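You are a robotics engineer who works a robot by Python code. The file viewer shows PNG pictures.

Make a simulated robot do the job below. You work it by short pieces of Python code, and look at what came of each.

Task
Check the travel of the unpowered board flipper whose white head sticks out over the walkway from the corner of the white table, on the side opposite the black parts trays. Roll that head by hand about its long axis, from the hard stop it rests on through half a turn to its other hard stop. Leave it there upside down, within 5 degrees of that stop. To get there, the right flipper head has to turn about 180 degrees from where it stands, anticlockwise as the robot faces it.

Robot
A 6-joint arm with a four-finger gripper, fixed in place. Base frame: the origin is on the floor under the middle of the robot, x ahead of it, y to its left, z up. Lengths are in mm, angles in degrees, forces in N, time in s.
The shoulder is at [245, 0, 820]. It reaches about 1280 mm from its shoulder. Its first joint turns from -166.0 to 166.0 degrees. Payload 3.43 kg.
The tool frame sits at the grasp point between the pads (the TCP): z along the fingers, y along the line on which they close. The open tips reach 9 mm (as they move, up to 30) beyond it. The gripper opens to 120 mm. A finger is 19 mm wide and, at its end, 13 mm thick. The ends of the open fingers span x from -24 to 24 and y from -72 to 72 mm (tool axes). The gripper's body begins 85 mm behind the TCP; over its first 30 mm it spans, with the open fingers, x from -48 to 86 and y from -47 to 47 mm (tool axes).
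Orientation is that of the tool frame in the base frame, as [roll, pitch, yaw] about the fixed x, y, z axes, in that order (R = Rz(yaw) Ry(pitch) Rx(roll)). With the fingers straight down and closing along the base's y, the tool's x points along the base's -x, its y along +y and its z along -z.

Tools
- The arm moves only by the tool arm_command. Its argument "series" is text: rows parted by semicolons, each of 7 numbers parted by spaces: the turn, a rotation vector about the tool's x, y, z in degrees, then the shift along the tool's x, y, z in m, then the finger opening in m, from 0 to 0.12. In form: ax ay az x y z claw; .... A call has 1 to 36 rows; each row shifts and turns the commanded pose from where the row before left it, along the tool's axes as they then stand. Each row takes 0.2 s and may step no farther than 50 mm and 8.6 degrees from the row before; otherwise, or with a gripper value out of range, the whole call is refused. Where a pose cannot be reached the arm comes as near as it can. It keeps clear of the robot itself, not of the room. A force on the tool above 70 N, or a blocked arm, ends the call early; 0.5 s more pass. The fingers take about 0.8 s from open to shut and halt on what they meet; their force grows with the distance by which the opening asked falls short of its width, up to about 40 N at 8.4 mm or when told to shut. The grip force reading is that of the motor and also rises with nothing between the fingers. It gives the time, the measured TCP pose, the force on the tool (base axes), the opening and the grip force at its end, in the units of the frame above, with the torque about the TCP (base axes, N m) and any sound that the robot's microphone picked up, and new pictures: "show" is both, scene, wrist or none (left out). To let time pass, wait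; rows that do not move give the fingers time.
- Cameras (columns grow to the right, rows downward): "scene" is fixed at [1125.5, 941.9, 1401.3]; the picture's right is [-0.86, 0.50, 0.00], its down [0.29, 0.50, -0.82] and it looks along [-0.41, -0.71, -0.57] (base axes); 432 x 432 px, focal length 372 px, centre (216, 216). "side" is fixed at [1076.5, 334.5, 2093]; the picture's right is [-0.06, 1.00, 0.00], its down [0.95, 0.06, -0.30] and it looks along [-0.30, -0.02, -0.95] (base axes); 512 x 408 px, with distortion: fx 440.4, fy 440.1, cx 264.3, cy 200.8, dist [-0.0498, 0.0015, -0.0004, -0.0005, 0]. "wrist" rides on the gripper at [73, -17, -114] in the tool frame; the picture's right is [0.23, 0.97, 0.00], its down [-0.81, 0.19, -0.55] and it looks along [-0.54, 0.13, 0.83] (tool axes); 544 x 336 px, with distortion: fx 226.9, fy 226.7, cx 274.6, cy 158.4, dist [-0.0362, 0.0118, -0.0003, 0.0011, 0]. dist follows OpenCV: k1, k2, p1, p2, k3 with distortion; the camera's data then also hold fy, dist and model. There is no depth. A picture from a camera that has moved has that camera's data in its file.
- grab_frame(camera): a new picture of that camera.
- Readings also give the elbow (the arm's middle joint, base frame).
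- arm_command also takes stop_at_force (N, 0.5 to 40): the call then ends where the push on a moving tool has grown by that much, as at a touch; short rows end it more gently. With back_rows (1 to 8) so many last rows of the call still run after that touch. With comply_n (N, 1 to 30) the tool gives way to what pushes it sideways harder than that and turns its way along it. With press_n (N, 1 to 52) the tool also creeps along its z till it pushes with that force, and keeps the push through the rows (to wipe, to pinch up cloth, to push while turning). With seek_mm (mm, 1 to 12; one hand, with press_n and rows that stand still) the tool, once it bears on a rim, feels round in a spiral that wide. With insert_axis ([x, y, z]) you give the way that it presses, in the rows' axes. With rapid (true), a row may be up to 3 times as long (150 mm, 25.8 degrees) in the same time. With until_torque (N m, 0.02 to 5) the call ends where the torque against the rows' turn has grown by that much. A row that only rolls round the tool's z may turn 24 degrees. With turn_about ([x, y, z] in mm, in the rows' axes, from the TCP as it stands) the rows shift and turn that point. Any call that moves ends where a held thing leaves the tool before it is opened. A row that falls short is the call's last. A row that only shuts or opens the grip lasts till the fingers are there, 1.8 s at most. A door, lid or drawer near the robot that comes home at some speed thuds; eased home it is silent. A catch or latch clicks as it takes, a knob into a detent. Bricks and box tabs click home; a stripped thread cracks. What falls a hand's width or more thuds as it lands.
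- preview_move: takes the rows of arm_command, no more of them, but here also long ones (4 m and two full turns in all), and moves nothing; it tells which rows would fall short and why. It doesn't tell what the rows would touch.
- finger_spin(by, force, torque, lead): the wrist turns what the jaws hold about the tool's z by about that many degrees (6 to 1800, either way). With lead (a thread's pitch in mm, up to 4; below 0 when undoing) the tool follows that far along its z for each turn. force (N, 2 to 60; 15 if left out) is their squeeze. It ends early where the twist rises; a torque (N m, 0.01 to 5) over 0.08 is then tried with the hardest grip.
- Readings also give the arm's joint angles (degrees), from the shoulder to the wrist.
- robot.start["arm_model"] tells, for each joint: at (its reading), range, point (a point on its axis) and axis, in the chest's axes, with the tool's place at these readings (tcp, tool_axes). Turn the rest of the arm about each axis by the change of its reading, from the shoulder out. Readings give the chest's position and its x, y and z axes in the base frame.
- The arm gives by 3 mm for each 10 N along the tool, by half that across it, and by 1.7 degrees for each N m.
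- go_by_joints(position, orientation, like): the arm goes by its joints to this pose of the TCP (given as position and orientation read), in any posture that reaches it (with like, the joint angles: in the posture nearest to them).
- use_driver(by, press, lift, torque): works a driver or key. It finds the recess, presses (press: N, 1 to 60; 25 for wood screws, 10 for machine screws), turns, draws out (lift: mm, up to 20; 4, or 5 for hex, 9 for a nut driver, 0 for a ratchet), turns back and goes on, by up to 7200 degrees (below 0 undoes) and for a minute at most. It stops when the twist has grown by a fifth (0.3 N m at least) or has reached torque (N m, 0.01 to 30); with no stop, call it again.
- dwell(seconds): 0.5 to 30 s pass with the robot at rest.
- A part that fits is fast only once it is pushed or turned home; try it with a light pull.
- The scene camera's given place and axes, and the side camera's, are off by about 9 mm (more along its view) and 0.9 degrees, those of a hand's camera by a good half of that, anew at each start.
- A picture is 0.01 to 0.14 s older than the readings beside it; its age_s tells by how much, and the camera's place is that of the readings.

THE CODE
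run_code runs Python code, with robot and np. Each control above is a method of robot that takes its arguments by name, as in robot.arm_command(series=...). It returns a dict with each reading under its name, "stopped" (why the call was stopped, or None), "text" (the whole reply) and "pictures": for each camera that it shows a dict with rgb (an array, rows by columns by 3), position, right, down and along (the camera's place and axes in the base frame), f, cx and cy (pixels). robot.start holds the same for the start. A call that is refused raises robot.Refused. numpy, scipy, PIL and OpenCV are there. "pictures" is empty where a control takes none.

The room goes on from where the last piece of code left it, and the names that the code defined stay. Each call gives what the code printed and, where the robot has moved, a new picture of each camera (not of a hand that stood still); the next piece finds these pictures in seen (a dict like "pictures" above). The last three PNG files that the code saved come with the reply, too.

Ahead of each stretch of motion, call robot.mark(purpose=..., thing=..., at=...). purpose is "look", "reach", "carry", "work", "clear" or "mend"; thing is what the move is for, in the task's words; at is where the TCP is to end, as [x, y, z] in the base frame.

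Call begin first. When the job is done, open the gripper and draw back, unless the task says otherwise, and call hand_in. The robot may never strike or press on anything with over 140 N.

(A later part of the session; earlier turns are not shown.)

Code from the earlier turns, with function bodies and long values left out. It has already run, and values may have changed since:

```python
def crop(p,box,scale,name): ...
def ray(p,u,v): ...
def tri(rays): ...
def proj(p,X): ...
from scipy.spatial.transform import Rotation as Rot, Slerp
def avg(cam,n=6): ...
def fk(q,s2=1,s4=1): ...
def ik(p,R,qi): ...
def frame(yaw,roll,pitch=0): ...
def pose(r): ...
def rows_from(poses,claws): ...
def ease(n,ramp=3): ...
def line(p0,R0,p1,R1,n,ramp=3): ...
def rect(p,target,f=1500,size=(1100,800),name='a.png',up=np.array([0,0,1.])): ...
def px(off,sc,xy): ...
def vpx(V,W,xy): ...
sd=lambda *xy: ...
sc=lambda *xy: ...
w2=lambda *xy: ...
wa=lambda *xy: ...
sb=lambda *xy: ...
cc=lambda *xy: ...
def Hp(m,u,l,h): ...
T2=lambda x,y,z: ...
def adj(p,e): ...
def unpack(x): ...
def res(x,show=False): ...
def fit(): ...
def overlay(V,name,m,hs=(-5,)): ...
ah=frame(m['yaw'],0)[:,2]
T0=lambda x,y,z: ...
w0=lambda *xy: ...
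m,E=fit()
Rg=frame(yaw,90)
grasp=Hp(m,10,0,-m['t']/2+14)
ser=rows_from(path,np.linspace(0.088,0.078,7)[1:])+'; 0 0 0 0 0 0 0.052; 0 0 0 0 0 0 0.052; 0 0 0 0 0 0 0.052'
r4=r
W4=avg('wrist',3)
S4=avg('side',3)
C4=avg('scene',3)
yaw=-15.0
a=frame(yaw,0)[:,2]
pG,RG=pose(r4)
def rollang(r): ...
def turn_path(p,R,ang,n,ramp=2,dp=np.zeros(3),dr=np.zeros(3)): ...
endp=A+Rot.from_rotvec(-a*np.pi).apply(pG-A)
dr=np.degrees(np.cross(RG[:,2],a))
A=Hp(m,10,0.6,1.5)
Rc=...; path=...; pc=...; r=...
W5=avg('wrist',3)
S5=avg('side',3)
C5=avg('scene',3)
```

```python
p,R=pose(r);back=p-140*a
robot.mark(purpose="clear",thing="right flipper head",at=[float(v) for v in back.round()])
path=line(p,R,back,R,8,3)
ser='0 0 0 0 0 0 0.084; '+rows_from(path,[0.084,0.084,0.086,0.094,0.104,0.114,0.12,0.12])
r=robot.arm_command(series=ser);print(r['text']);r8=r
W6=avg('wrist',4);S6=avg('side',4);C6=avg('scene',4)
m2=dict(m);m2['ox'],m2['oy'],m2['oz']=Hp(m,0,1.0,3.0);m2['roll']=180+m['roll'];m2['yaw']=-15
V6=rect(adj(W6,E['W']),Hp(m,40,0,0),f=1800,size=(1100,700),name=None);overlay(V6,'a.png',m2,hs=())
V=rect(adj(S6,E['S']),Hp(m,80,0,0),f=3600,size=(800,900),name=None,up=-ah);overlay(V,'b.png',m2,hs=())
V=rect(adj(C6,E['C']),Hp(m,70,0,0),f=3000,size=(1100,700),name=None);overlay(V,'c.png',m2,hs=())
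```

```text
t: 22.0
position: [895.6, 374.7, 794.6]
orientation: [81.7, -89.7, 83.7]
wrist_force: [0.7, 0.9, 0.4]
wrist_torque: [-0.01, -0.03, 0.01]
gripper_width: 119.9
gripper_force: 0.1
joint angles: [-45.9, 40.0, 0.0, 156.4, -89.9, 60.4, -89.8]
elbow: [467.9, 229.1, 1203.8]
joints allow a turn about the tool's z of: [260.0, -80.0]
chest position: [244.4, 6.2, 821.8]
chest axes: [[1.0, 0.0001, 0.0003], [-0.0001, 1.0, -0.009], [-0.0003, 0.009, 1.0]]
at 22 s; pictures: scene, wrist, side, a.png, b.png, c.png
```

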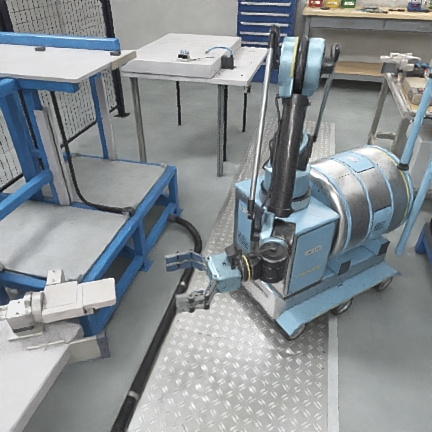

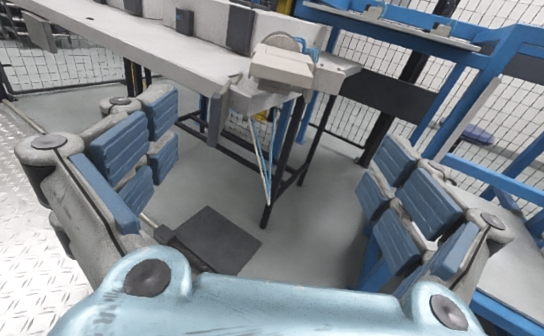

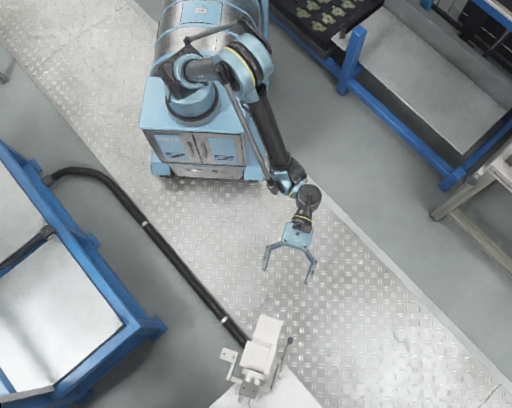

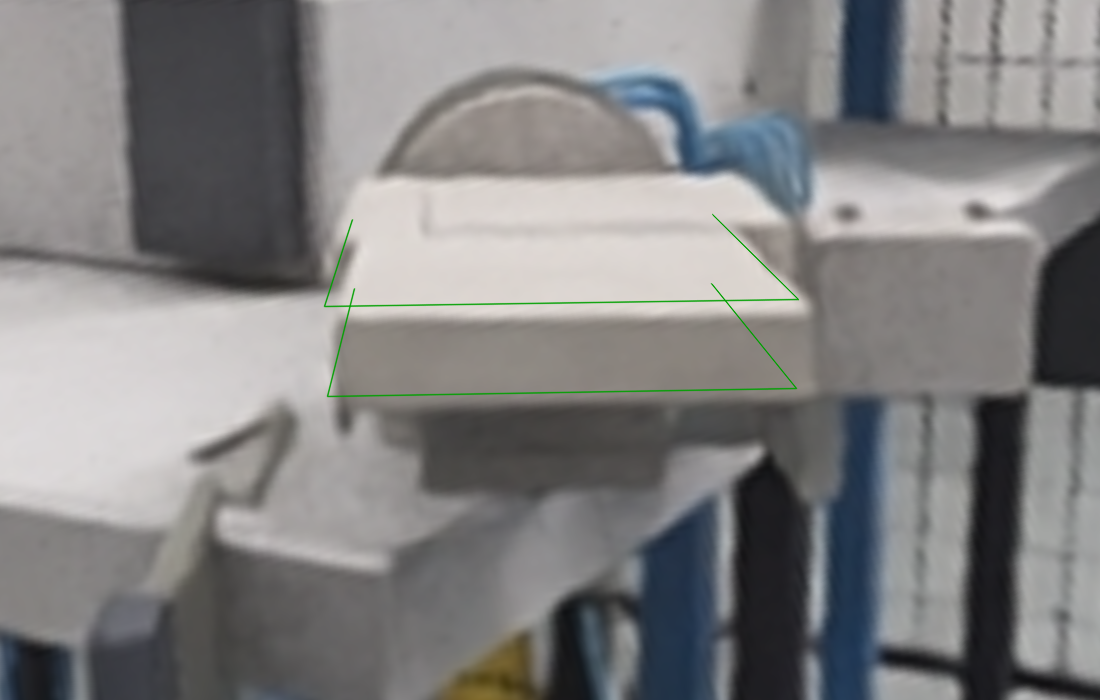

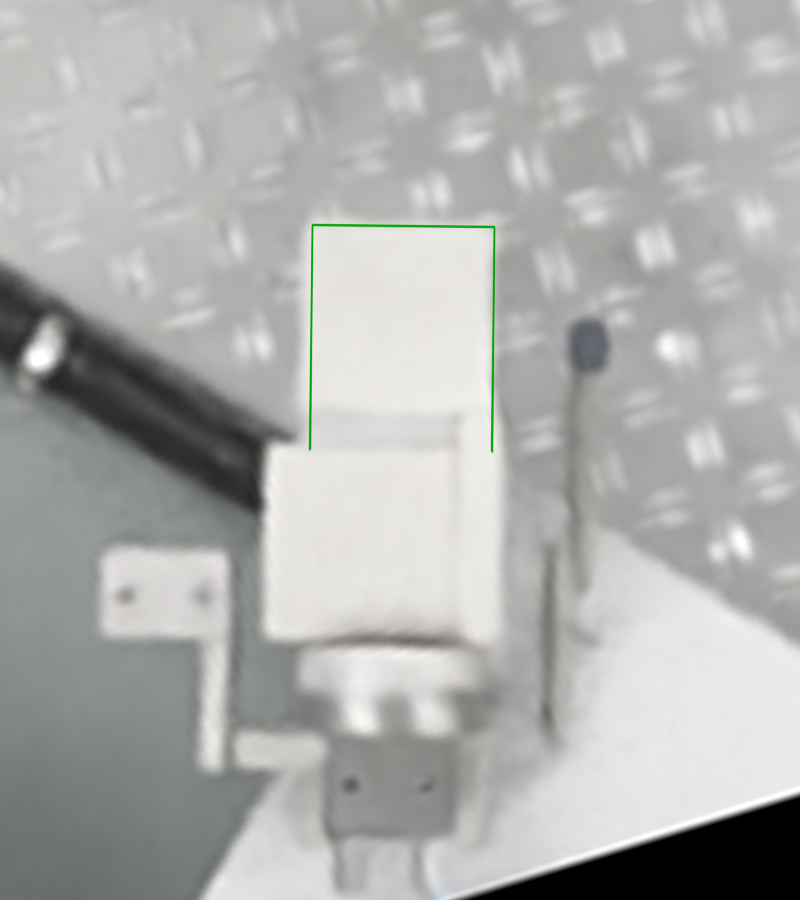

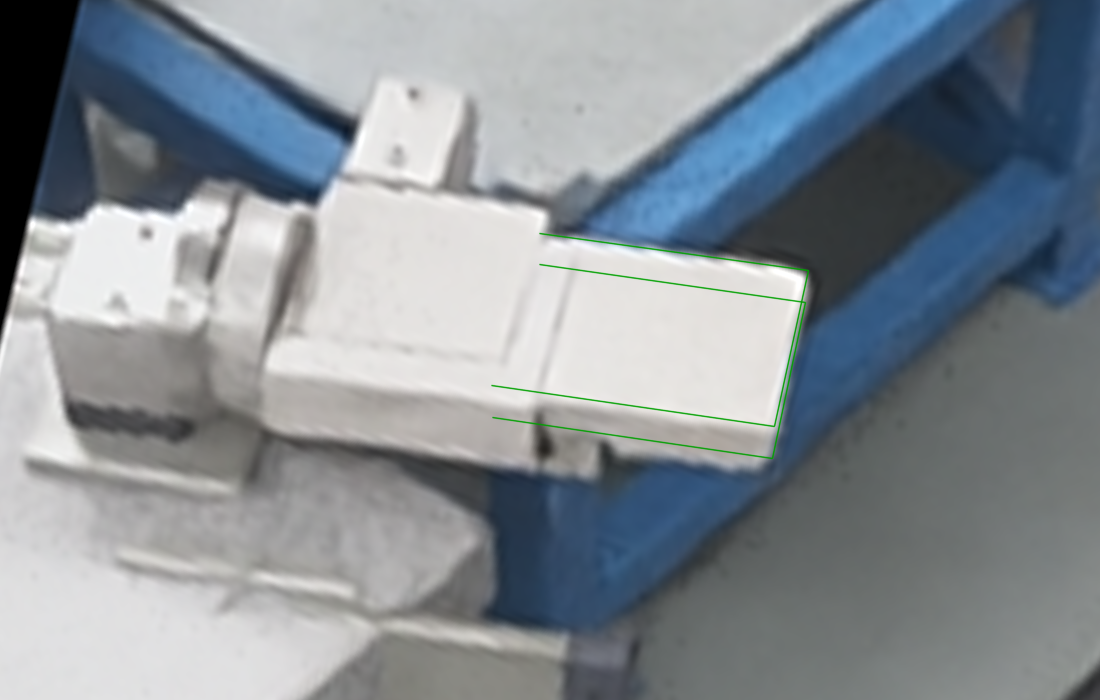

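Request:
hand_in()

```text
Handed in.
```

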